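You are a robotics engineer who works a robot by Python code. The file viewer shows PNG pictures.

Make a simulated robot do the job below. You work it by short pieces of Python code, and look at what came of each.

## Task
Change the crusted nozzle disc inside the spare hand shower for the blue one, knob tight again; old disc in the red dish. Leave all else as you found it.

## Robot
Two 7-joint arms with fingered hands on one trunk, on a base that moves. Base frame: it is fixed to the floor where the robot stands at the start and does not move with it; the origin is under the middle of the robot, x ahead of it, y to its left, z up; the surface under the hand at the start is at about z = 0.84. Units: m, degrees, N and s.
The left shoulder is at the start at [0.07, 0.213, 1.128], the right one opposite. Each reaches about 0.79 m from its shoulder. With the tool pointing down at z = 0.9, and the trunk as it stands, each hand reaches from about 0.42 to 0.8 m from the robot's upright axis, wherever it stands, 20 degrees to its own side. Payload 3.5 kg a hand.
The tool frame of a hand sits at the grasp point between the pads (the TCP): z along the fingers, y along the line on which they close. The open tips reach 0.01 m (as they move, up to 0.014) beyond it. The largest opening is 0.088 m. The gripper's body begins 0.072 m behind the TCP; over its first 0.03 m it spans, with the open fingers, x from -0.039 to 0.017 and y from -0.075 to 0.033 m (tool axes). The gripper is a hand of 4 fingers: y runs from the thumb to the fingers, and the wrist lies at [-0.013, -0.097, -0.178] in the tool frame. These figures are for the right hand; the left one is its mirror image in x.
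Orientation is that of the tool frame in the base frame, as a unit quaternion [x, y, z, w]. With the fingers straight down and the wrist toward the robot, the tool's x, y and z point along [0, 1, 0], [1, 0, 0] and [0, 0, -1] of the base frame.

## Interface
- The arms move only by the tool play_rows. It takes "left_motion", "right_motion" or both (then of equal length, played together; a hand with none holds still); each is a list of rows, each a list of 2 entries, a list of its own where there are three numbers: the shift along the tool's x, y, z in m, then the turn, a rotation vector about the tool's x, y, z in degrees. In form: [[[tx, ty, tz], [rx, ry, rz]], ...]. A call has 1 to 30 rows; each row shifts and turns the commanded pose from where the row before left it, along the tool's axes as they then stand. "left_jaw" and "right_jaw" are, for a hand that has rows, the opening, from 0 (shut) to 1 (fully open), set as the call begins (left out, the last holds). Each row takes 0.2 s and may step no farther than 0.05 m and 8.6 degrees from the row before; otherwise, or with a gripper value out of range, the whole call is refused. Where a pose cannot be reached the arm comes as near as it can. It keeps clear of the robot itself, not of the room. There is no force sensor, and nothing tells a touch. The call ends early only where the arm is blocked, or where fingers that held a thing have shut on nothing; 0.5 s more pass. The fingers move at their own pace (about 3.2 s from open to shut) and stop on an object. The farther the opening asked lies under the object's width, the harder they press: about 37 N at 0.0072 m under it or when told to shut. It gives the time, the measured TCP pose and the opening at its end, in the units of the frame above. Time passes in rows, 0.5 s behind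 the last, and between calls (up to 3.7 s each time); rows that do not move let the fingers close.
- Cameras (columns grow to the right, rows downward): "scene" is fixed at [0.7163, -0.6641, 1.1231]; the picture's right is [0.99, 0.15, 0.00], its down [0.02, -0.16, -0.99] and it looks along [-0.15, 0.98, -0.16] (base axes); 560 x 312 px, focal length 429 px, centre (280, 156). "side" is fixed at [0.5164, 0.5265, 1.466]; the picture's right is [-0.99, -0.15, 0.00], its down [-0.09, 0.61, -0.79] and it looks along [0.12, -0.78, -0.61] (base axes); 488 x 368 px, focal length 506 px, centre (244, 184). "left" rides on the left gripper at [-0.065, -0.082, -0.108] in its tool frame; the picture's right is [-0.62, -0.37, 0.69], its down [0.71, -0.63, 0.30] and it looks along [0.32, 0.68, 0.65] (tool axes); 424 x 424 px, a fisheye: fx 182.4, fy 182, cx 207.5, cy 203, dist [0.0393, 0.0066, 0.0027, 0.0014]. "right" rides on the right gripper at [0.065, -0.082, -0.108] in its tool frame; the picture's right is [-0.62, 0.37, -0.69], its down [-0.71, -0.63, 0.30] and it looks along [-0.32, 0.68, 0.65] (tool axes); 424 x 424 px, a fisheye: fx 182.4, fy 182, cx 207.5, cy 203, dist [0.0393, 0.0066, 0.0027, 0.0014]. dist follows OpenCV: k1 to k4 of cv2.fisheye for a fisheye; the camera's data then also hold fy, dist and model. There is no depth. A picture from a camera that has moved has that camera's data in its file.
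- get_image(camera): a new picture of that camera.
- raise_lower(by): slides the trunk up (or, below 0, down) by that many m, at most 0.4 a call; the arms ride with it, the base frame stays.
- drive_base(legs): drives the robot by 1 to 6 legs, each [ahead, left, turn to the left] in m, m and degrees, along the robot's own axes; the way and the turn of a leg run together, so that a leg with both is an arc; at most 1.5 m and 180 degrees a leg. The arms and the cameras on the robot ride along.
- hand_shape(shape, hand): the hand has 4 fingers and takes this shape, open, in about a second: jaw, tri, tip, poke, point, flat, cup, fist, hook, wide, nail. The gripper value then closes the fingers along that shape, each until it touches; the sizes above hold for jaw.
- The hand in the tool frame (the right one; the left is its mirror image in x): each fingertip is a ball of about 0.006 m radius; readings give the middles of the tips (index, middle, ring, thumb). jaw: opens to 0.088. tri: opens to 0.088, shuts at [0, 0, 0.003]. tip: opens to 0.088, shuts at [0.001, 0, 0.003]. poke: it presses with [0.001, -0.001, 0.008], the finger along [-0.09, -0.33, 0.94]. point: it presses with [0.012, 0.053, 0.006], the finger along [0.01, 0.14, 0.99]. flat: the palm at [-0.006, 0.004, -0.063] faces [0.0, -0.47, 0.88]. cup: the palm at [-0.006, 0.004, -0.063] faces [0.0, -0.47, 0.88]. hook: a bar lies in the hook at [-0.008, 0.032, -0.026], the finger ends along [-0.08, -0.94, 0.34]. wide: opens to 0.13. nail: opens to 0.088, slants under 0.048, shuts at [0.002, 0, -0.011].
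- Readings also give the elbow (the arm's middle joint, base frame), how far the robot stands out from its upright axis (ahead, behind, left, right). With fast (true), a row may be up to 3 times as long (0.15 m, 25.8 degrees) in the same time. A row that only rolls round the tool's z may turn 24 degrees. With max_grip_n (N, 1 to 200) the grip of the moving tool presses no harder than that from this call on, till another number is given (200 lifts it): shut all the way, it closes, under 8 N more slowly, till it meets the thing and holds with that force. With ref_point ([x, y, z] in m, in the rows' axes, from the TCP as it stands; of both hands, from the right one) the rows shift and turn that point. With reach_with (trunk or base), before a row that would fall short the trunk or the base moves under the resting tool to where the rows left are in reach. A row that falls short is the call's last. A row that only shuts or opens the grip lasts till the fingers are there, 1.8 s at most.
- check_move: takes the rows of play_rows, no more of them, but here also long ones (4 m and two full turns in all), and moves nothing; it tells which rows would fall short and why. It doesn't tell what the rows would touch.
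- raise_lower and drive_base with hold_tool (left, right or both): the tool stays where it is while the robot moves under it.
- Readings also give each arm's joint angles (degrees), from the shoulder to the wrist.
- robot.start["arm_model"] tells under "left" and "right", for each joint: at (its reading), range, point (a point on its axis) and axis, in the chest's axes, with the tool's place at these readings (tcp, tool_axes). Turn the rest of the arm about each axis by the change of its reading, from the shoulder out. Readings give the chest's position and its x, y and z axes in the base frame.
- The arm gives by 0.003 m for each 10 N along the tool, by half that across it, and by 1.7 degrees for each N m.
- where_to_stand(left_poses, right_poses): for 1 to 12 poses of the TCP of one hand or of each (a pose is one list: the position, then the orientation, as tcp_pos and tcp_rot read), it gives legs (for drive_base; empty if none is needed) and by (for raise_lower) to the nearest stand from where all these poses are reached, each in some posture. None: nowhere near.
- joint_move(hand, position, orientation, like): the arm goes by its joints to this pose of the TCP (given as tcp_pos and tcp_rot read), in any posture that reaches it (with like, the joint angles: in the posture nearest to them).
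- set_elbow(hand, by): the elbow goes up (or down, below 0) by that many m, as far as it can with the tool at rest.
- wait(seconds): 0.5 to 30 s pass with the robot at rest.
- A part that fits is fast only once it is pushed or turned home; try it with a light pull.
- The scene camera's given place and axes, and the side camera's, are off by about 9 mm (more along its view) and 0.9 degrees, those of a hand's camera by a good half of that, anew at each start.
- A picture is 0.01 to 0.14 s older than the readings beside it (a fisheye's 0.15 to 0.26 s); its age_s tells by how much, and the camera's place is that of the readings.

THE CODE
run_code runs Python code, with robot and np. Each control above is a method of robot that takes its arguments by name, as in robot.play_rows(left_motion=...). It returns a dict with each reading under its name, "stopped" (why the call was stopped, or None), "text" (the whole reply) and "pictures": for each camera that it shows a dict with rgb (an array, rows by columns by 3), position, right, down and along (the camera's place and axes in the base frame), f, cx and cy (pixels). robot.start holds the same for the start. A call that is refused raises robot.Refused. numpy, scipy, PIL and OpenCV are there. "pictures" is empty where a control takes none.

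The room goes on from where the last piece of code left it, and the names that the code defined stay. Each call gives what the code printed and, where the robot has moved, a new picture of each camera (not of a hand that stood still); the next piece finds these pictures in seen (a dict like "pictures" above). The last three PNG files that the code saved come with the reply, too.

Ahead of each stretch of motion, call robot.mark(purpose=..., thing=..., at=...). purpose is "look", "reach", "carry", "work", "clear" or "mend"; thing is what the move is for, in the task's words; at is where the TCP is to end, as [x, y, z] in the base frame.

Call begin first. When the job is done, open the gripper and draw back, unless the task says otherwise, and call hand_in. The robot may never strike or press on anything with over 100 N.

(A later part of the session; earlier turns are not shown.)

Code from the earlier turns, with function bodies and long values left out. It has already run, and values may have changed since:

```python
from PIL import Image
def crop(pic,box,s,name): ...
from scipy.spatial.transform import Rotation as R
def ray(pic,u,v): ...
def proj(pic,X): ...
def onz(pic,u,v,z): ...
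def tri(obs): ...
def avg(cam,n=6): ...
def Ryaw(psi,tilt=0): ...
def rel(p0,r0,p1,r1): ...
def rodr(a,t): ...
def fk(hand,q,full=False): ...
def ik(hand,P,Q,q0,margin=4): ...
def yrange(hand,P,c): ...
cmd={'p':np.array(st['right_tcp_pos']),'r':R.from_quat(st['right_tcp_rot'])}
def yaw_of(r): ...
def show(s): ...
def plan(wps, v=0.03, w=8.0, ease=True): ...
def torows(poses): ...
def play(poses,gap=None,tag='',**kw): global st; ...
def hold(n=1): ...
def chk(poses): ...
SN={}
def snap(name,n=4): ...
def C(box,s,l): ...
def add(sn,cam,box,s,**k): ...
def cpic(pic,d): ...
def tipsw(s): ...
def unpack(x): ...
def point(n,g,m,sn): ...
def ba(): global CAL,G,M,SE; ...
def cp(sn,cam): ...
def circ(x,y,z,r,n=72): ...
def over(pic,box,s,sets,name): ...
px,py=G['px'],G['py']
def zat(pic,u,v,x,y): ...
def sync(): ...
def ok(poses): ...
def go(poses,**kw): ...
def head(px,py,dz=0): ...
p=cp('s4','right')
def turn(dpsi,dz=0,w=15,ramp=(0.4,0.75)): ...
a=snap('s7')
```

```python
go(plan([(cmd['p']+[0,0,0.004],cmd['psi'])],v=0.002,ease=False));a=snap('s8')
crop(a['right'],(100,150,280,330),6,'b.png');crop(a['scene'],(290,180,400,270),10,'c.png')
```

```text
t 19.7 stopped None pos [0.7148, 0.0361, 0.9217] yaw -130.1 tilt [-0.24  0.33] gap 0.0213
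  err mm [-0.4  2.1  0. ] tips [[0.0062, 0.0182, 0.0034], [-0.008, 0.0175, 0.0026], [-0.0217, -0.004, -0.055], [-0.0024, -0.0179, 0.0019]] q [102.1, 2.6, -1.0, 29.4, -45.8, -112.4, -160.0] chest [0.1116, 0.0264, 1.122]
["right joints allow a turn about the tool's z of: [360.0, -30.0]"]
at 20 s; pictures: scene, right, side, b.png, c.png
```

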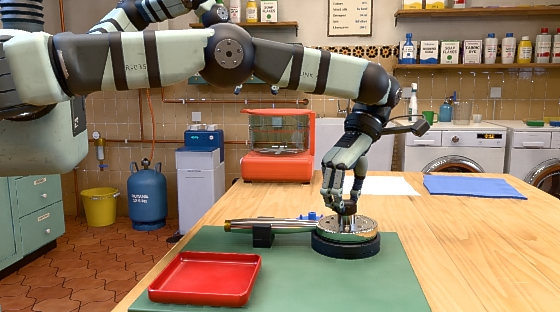

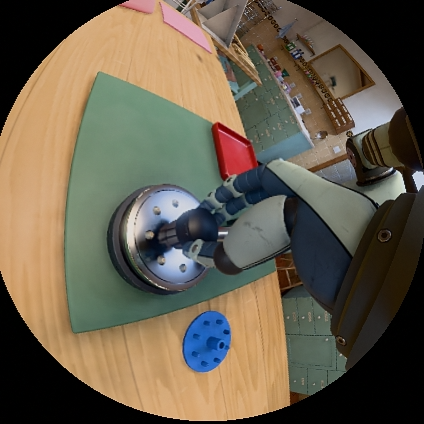

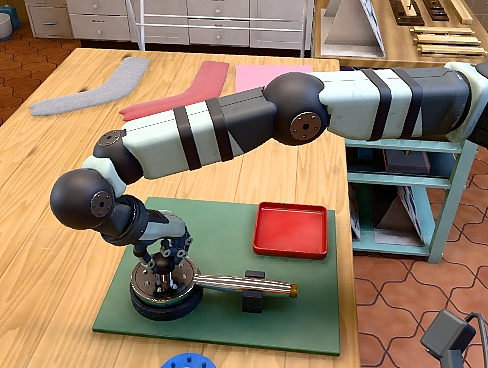

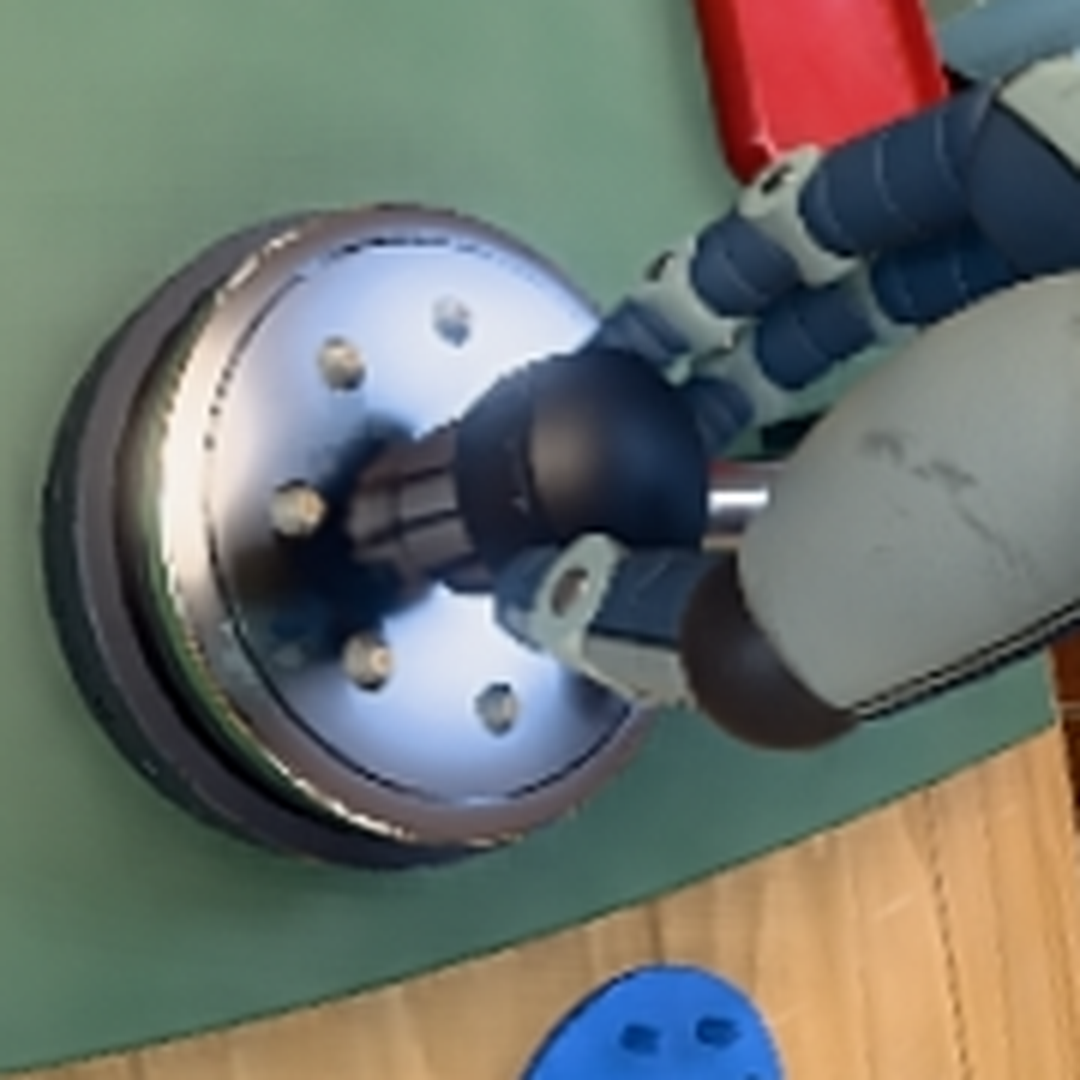

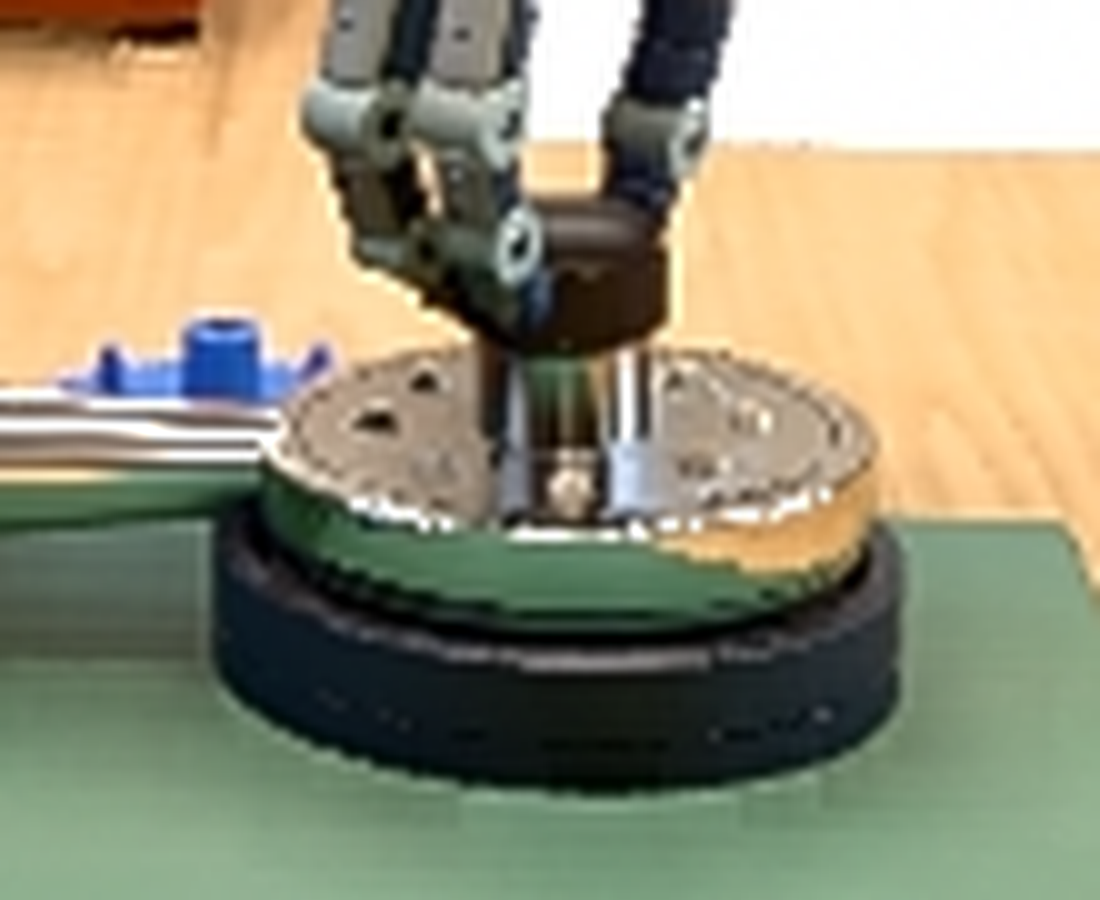

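```python
go(plan([([px,py,0.9178],cmd['psi'])],v=0.002,ease=False))
go(hold(1),gap=0.046)
for d in(-360,-340,-320,-310):
    ps=turn(d,0,w=22)
    if ok(ps):break
print(d);go(ps);a=snap('s9')
over(cp('s9','right'),(100,150,280,330),6,head(px,py),'a.png');crop(a['scene'],(290,180,400,270),10,'c.png')
```

```text
t 20.5 stopped None pos [0.7152, 0.0345, 0.9194] yaw -130.1 tilt [-0.39  0.26] gap 0.0213
  err mm [0.  0.5 1.6] tips [[0.0076, 0.0178, 0.0033], [-0.0058, 0.0174, 0.0034], [-0.0217, -0.004, -0.055], [-0.0019, -0.0189, 0.0017]] q [101.6, 2.7, -1.1, 28.8, -45.4, -112.4, -160.5] chest [0.1113, 0.0263, 1.1221]
["right joints allow a turn about the tool's z of: [360.0, -30.0]"]
t 22.1 stopped None pos [0.7151, 0.0347, 0.9191] yaw -130.2 tilt [-0.24  0.33] gap 0.0466
  err mm [-0.1  0.7  1.3] tips [[0.0069, 0.0282, 0.0026], [-0.0071, 0.0296, 0.0043], [-0.0212, -0.0054, -0.0475], [0.0, -0.0294, 0.0031]] q [101.6, 2.6, -1.2, 28.9, -45.6, -112.3, -160.4] chest [0.1113, 0.0263, 1.122]
["right joints allow a turn about the tool's z of: [360.0, -30.0]"]
-360
t 27.2 stopped None pos [0.7152, 0.0328, 0.9186] yaw -130.5 tilt [0.04 0.11] gap 0.0458
  err mm [ 0.  -1.2  0.8] tips [[0.0069, 0.0282, 0.0026], [-0.0071, 0.0296, 0.0043], [-0.0206, -0.0071, -0.0459], [0.0, -0.0294, 0.0031]] q [100.4, -13.7, -24.1, 33.6, 41.7, -107.7, 111.2] chest [0.1126, 0.0262, 1.1223]
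["right joints allow a turn about the tool's z of: [100.0, -260.0]"]
at 27 s; pictures: scene, right, side, a.png, c.png
```

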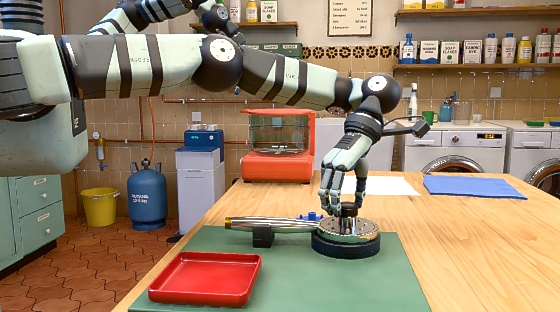

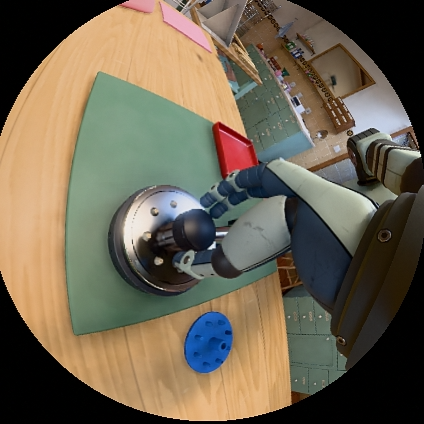

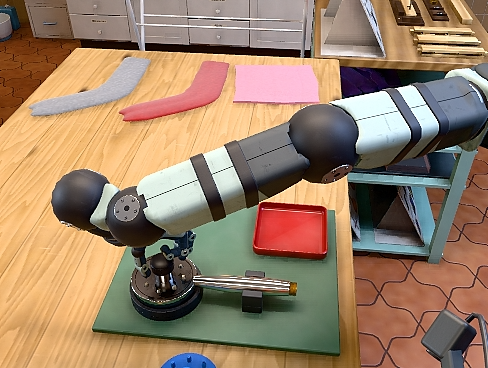

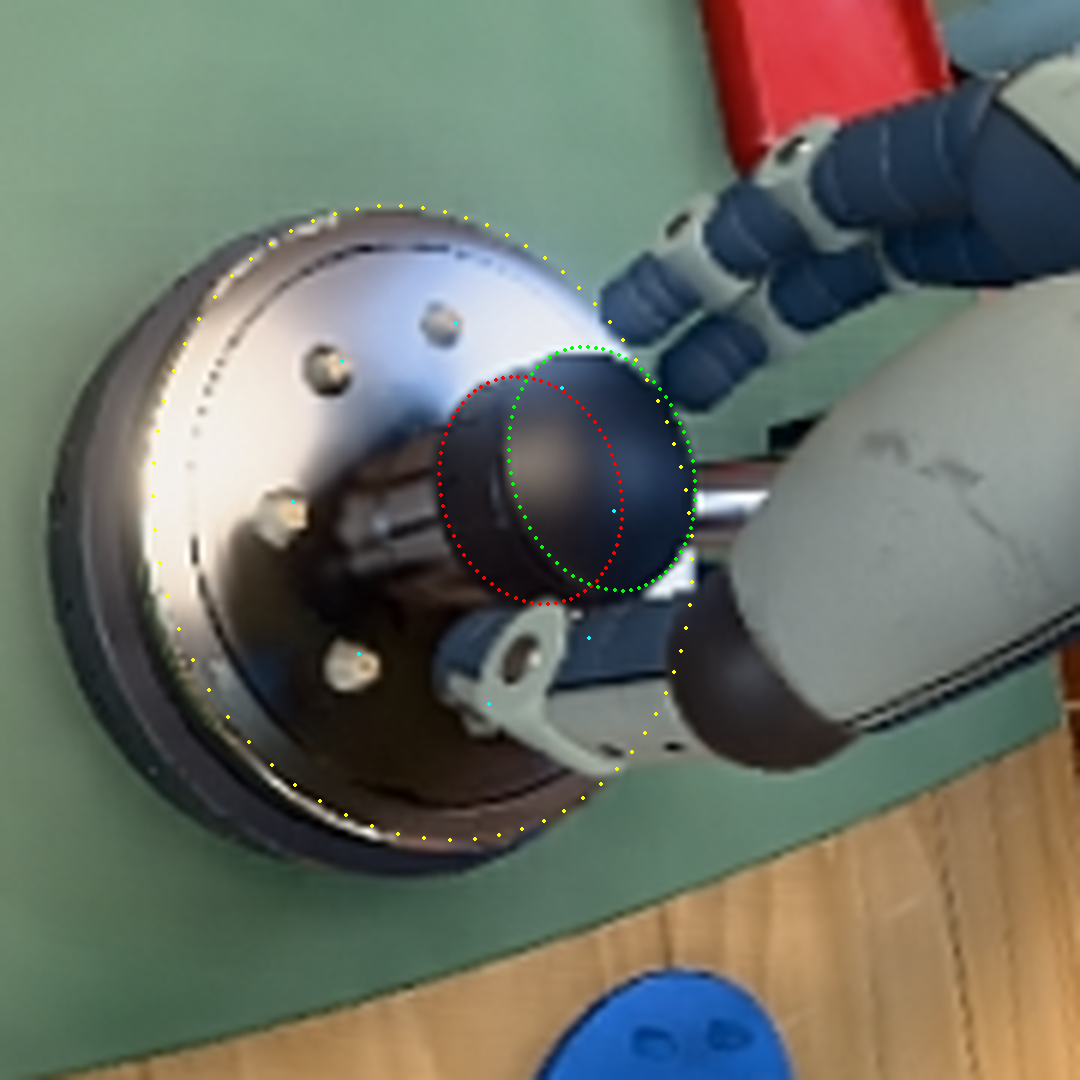

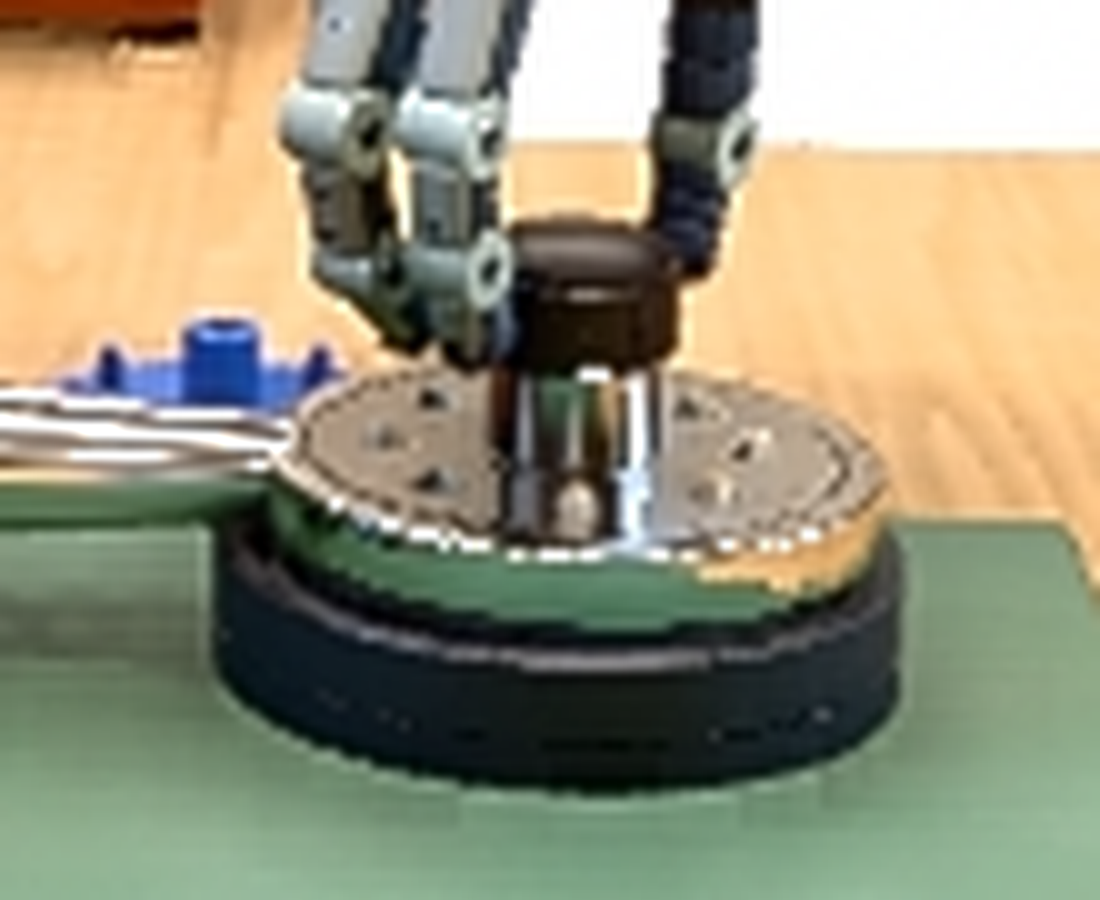

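```python
go(hold(1),gap=0.0,max_grip_n=18);snap('s10')
go(turn(350,0.0035,w=20));a=snap('s11')
crop(SN['s10']['right'],(100,150,280,330),6,'a.png');crop(a['right'],(100,150,280,330),6,'b.png');crop(a['scene'],(290,180,400,270),10,'c.png')
```

```text
t 29.1 stopped None pos [0.715, 0.0327, 0.9183] yaw -130.3 tilt [0.04 0.11] gap 0.0232
  err mm [-0.2 -1.3  0.5] tips [[0.0086, 0.0162, 0.0025], [-0.0082, 0.0152, 0.0043], [-0.0206, -0.0064, -0.0507], [-0.0011, -0.0215, 0.0021]] q [100.4, -13.7, -24.1, 33.6, 41.7, -107.7, 111.2] chest [0.1125, 0.0261, 1.1223]
["right joints allow a turn about the tool's z of: [100.0, -260.0]"]
t 33.5 stopped None pos [0.7166, 0.034, 0.9211] yaw -140.2 tilt [-0.15 -0.06] gap 0.0205
  err mm [ 1.4  0.  -0.2] tips [[0.0086, 0.0162, 0.0025], [-0.0075, 0.0153, 0.0044], [-0.0212, -0.0045, -0.0551], [0.0003, -0.0208, 0.0017]] q [99.3, 4.4, 3.9, 25.1, -38.1, -115.1, -157.5] chest [0.1126, 0.0255, 1.1255]
["right joints allow a turn about the tool's z of: [300.0, -40.0]"]
at 34 s; pictures: scene, right, side, a.png, b.png, c.png
```

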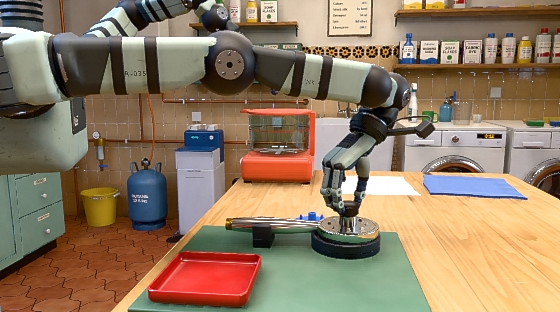

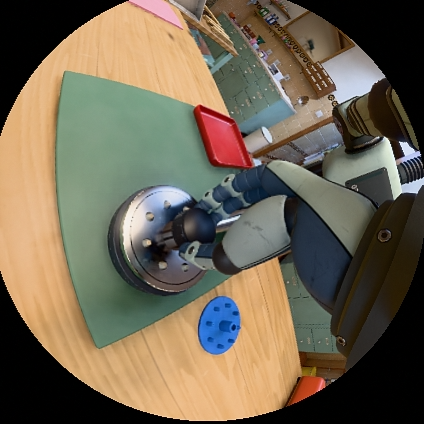

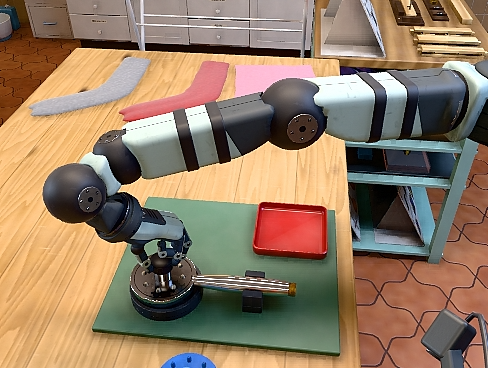

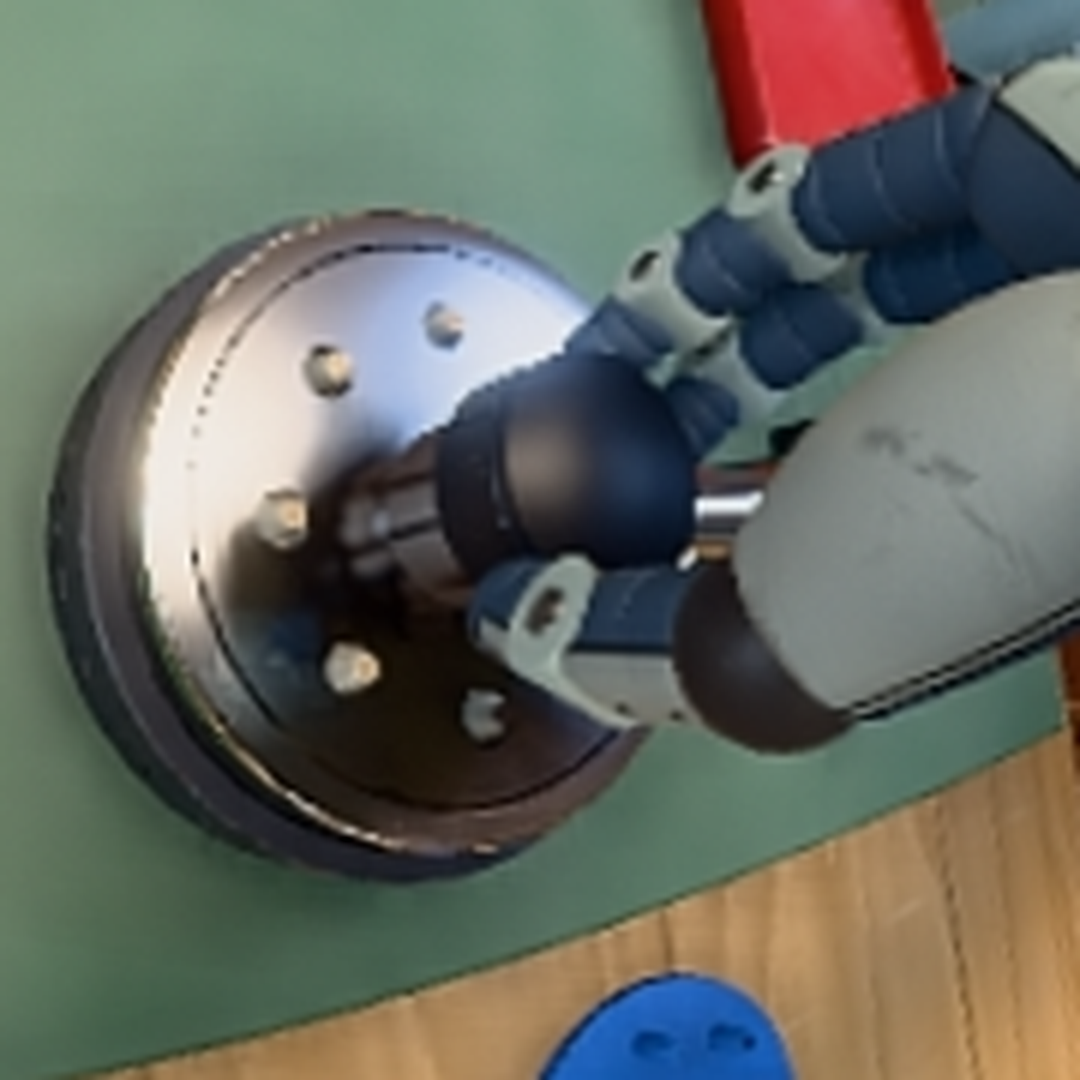

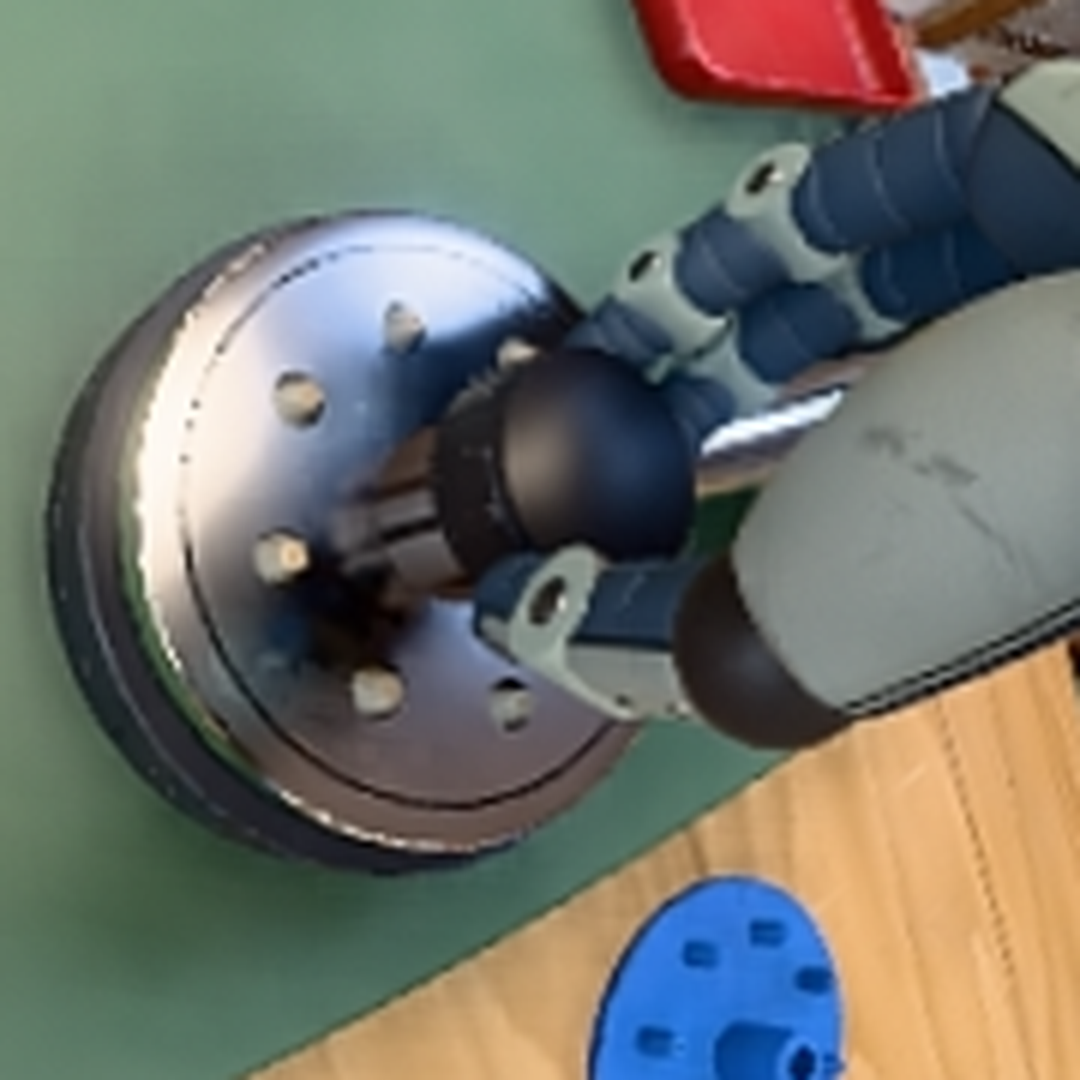

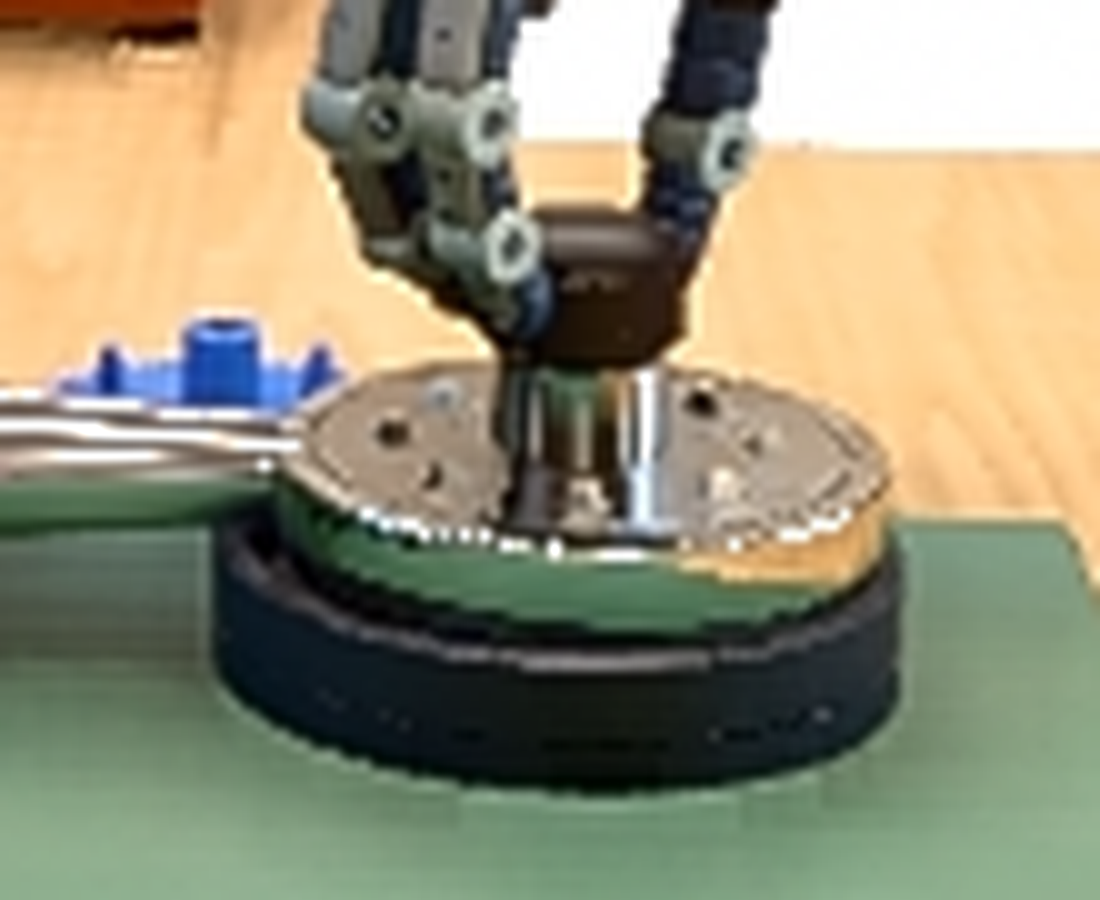

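```python
go(plan([(cmd['p']+[0,0,0.004],cmd['psi'])],v=0.002,ease=False));a=snap('s12')
crop(a['right'],(100,150,280,330),6,'b.png');crop(a['scene'],(290,180,400,270),10,'c.png')
```

```text
t 34.4 stopped None pos [0.7161, 0.0335, 0.9234] yaw -140.6 tilt [0. 0.] gap 0.0205
  err mm [ 0.9 -0.5 -1.9] tips [[0.0086, 0.0162, 0.0025], [-0.0075, 0.0153, 0.0044], [-0.0212, -0.0045, -0.0551], [0.0003, -0.0208, 0.0017]] q [99.8, 4.5, 4.1, 25.2, -37.9, -115.3, -157.3] chest [0.114, 0.0262, 1.126]
["right joints allow a turn about the tool's z of: [300.0, -40.0]"]
at 34 s; pictures: scene, right, side, b.png, c.png
```

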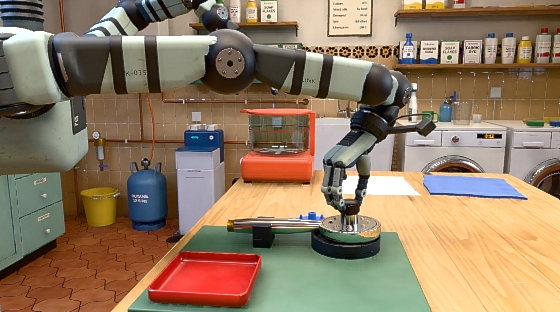

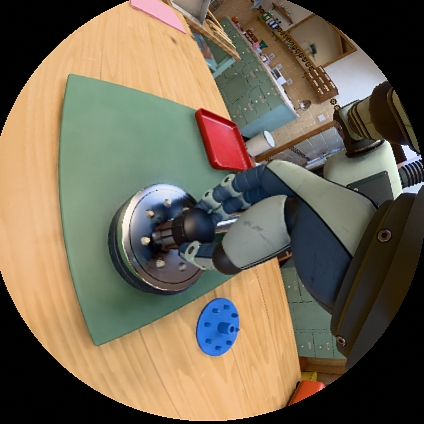

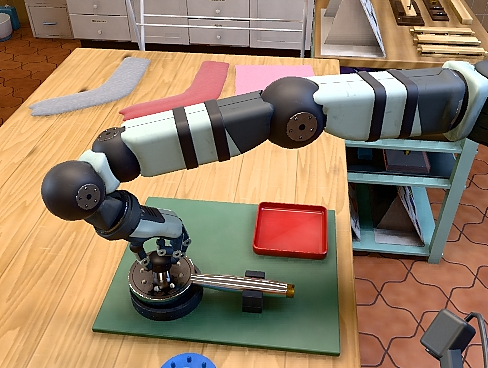

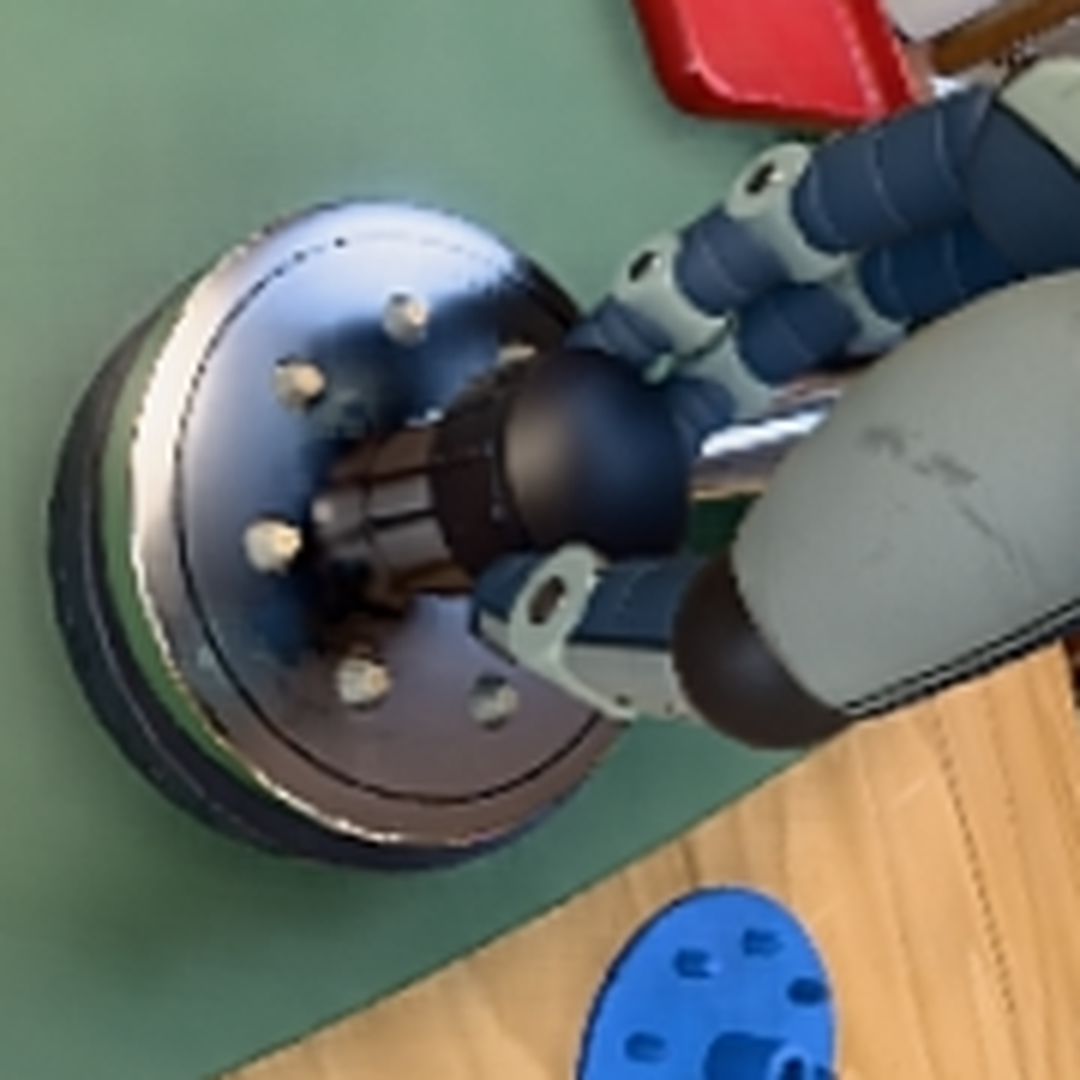

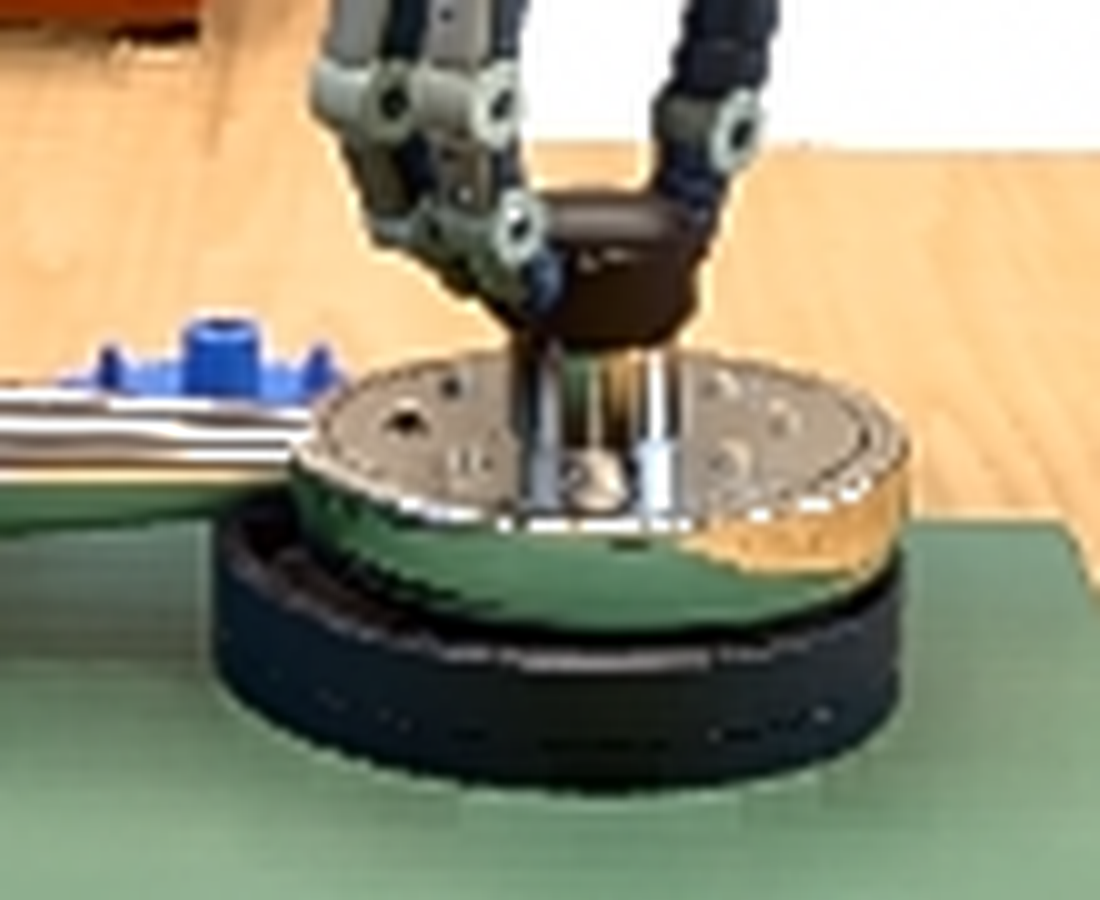

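```python
over(cp('s12','side'),(110,230,230,340),9,head(px,py,0.004),'a.png');over(cp('s12','right'),(100,150,280,330),6,head(px,py,0.004),'b.png')
ims=[Image.fromarray(SN[s]['scene']['rgb']).crop((310,194,385,246)).resize((75*6,52*6),Image.BICUBIC) for s in ['s1','s6','s7','s8','s9','s10','s11','s12']]
W=Image.new('RGB',(450*3,312*3))
for i,im in enumerate(ims):W.paste(im,(450*(i%3),312*(i//3)))
W.save('c.png')
```

```text
at 34 s; pictures: a.png, b.png, c.png
```

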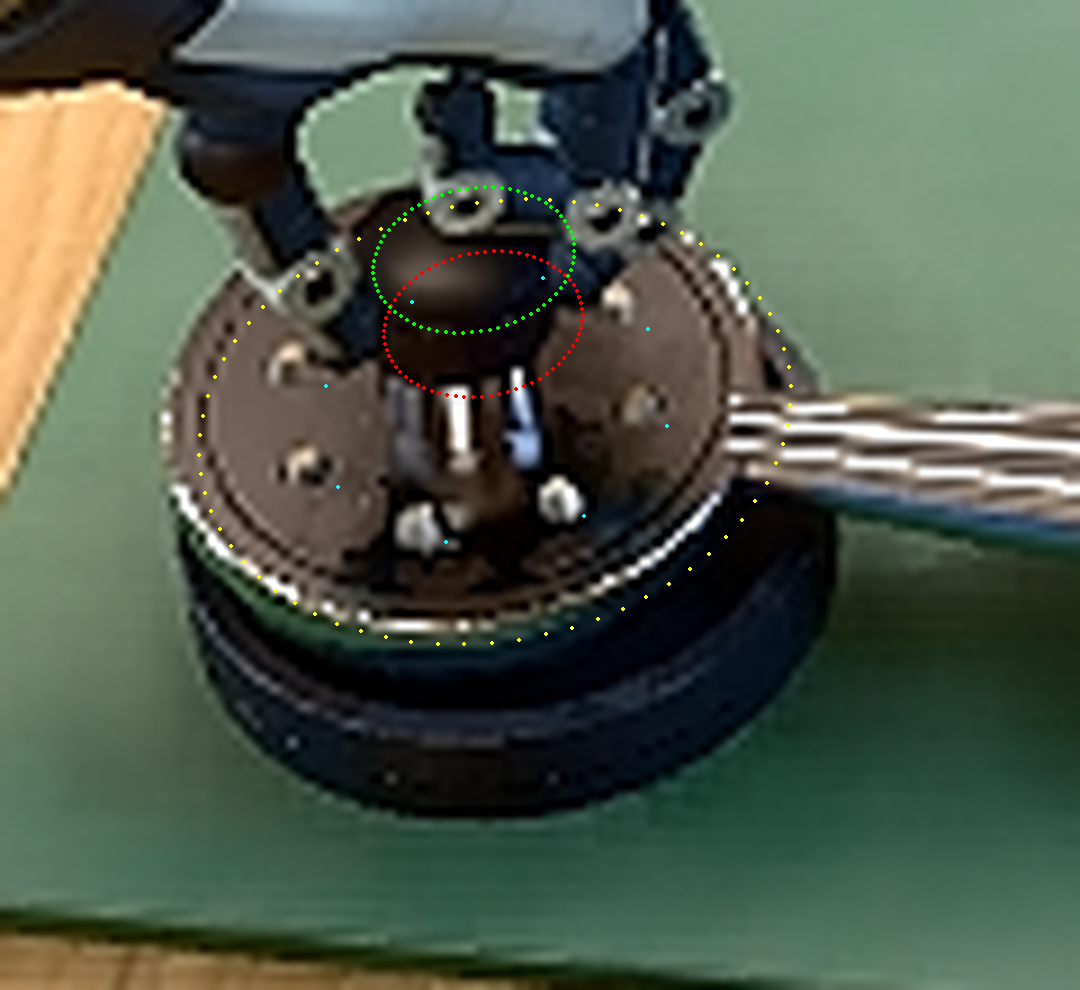

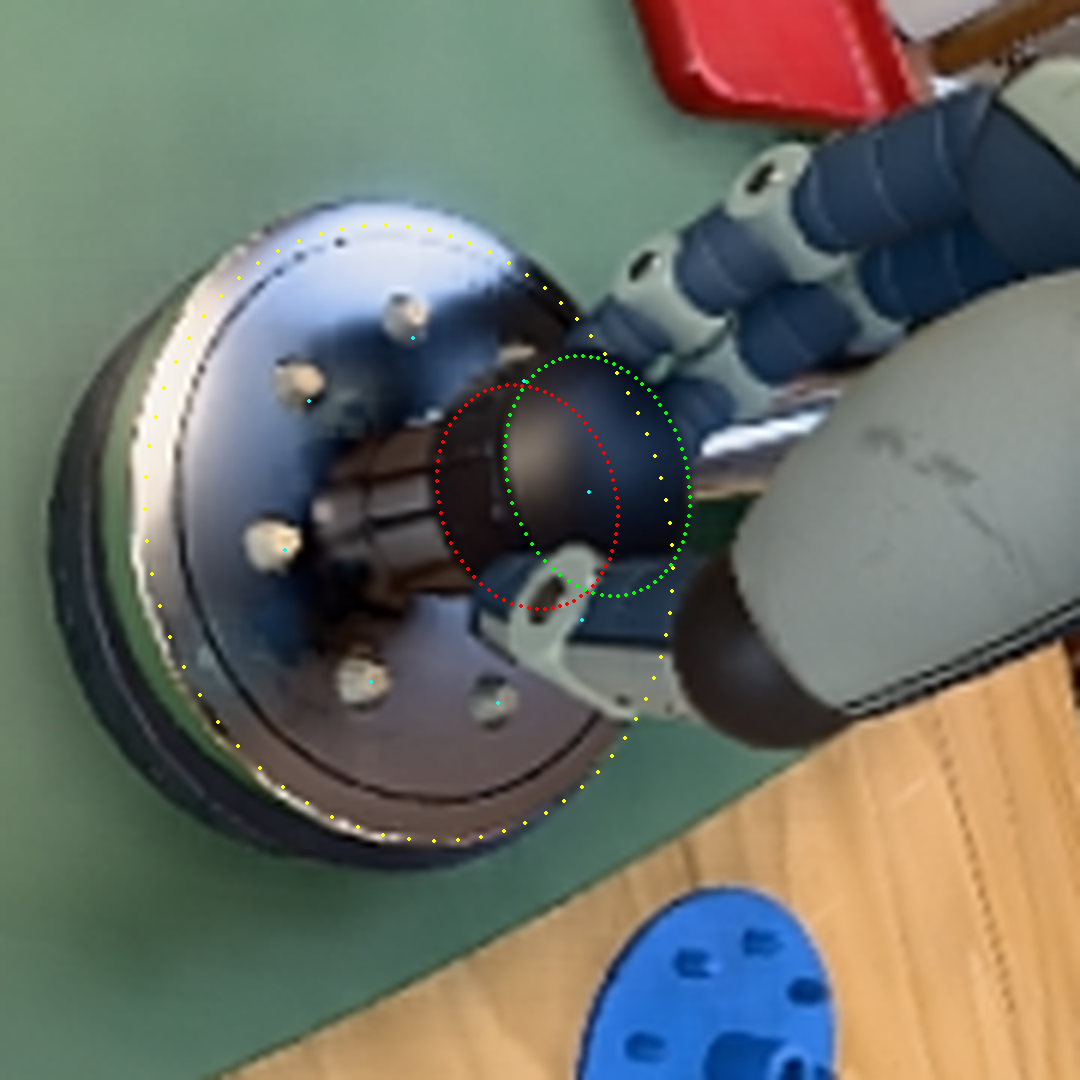

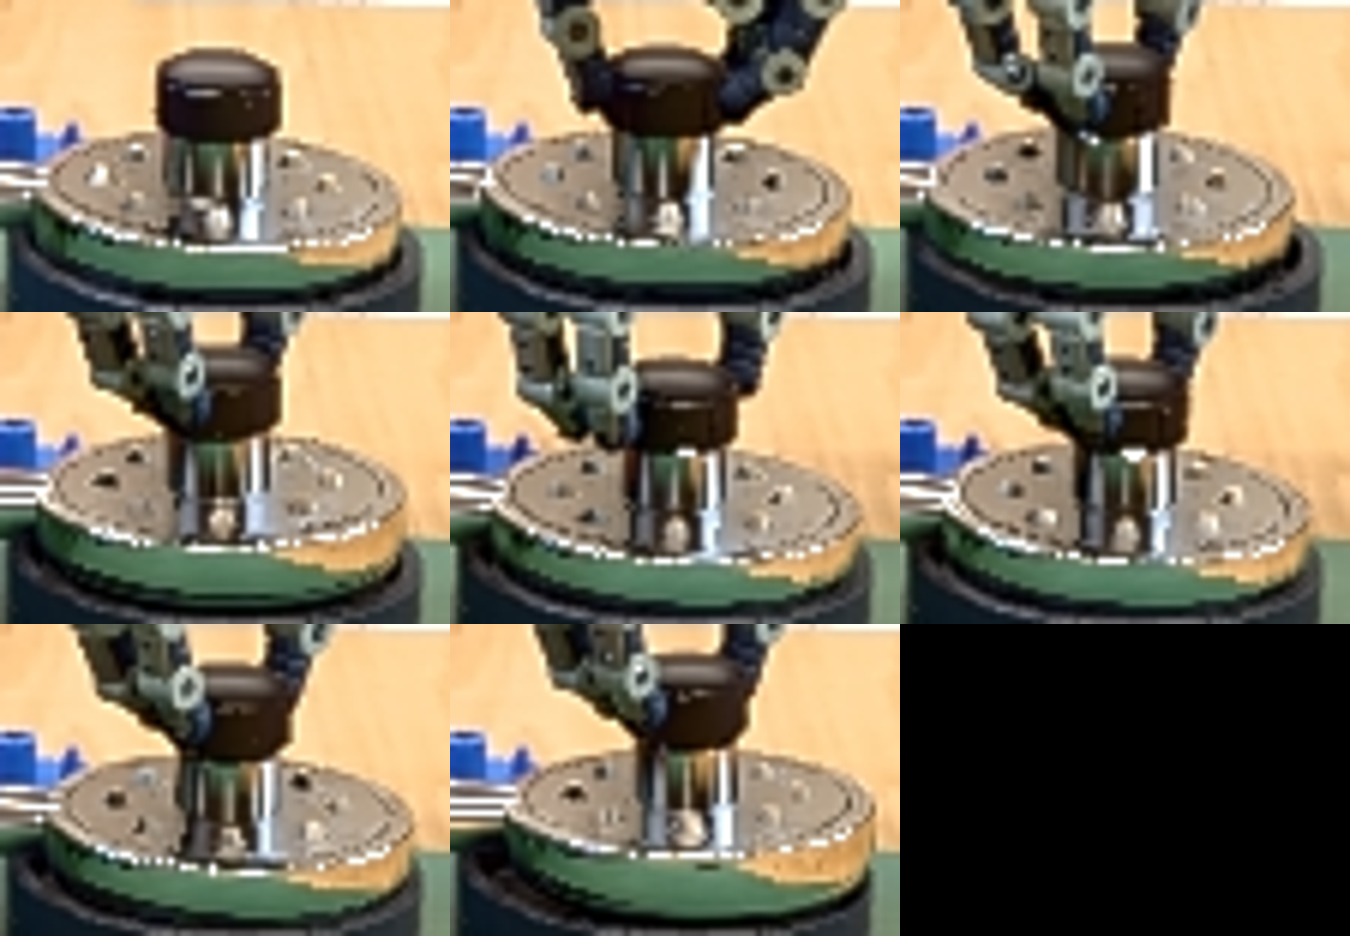

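```python
c=cmd['p'].copy()
go(plan([(c+[-0.0035,-0.0005,-0.002],cmd['psi']),(c+[-0.0035,-0.0005,-0.0052],cmd['psi'])],v=0.003,ease=False))
go(hold(1),gap=0.047);snap('s13')
ps=turn(-350,0,w=22)
tg=np.array([px,py,0.9185]);c=cmd['p'].copy()
ps=[(c+(tg-c)*min(1,(i+1)/3),y) for i,(p,y) in enumerate(ps)]
go(ps);a=snap('s14')
over(cp('s14','right'),(100,150,280,330),6,head(px,py),'a.png');crop(a['scene'],(290,180,400,270),10,'c.png');over(cp('s14','side'),(110,230,230,340),9,head(px,py,0.002),'b.png')
```

```text
t 35.9 stopped None pos [0.7113, 0.0331, 0.9201] yaw -140.4 tilt [-0.05 -0.1 ] gap 0.0201
  err mm [-0.4 -0.4  0. ] tips [[0.0067, 0.0168, 0.0047], [-0.0075, 0.0153, 0.0044], [-0.0212, -0.0045, -0.0551], [0.0003, -0.0208, 0.0017]] q [101.0, 4.6, 3.7, 28.8, -40.9, -113.4, -154.3] chest [0.1137, 0.0261, 1.126]
["right joints allow a turn about the tool's z of: [310.0, -40.0]"]
t 37.3 stopped None pos [0.7112, 0.0334, 0.9203] yaw -140.6 tilt [0. 0.] gap 0.0465
  err mm [-0.5 -0.1  0.2] tips [[0.0068, 0.0302, 0.0026], [-0.0065, 0.0297, 0.0022], [-0.0213, -0.0054, -0.0465], [-0.0002, -0.0314, 0.0025]] q [101.1, 4.7, 3.7, 28.9, -40.9, -113.3, -154.2] chest [0.1135, 0.0262, 1.126]
["right joints allow a turn about the tool's z of: [310.0, -40.0]"]
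t 42.1 stopped None pos [0.715, 0.0332, 0.9202] yaw -130.0 tilt [0.04 0.11] gap 0.0464
  err mm [-0.2 -0.8  1.7] tips [[0.0069, 0.0299, 0.0046], [-0.0069, 0.0287, 0.0031], [-0.0213, -0.0054, -0.0465], [0.0, -0.0301, 0.0029]] q [99.9, -13.9, -24.7, 33.1, 42.3, -108.0, 110.4] chest [0.1122, 0.0261, 1.1231]
["right joints allow a turn about the tool's z of: [100.0, -270.0]"]
at 42 s; pictures: scene, right, side, a.png, c.png, b.png
```

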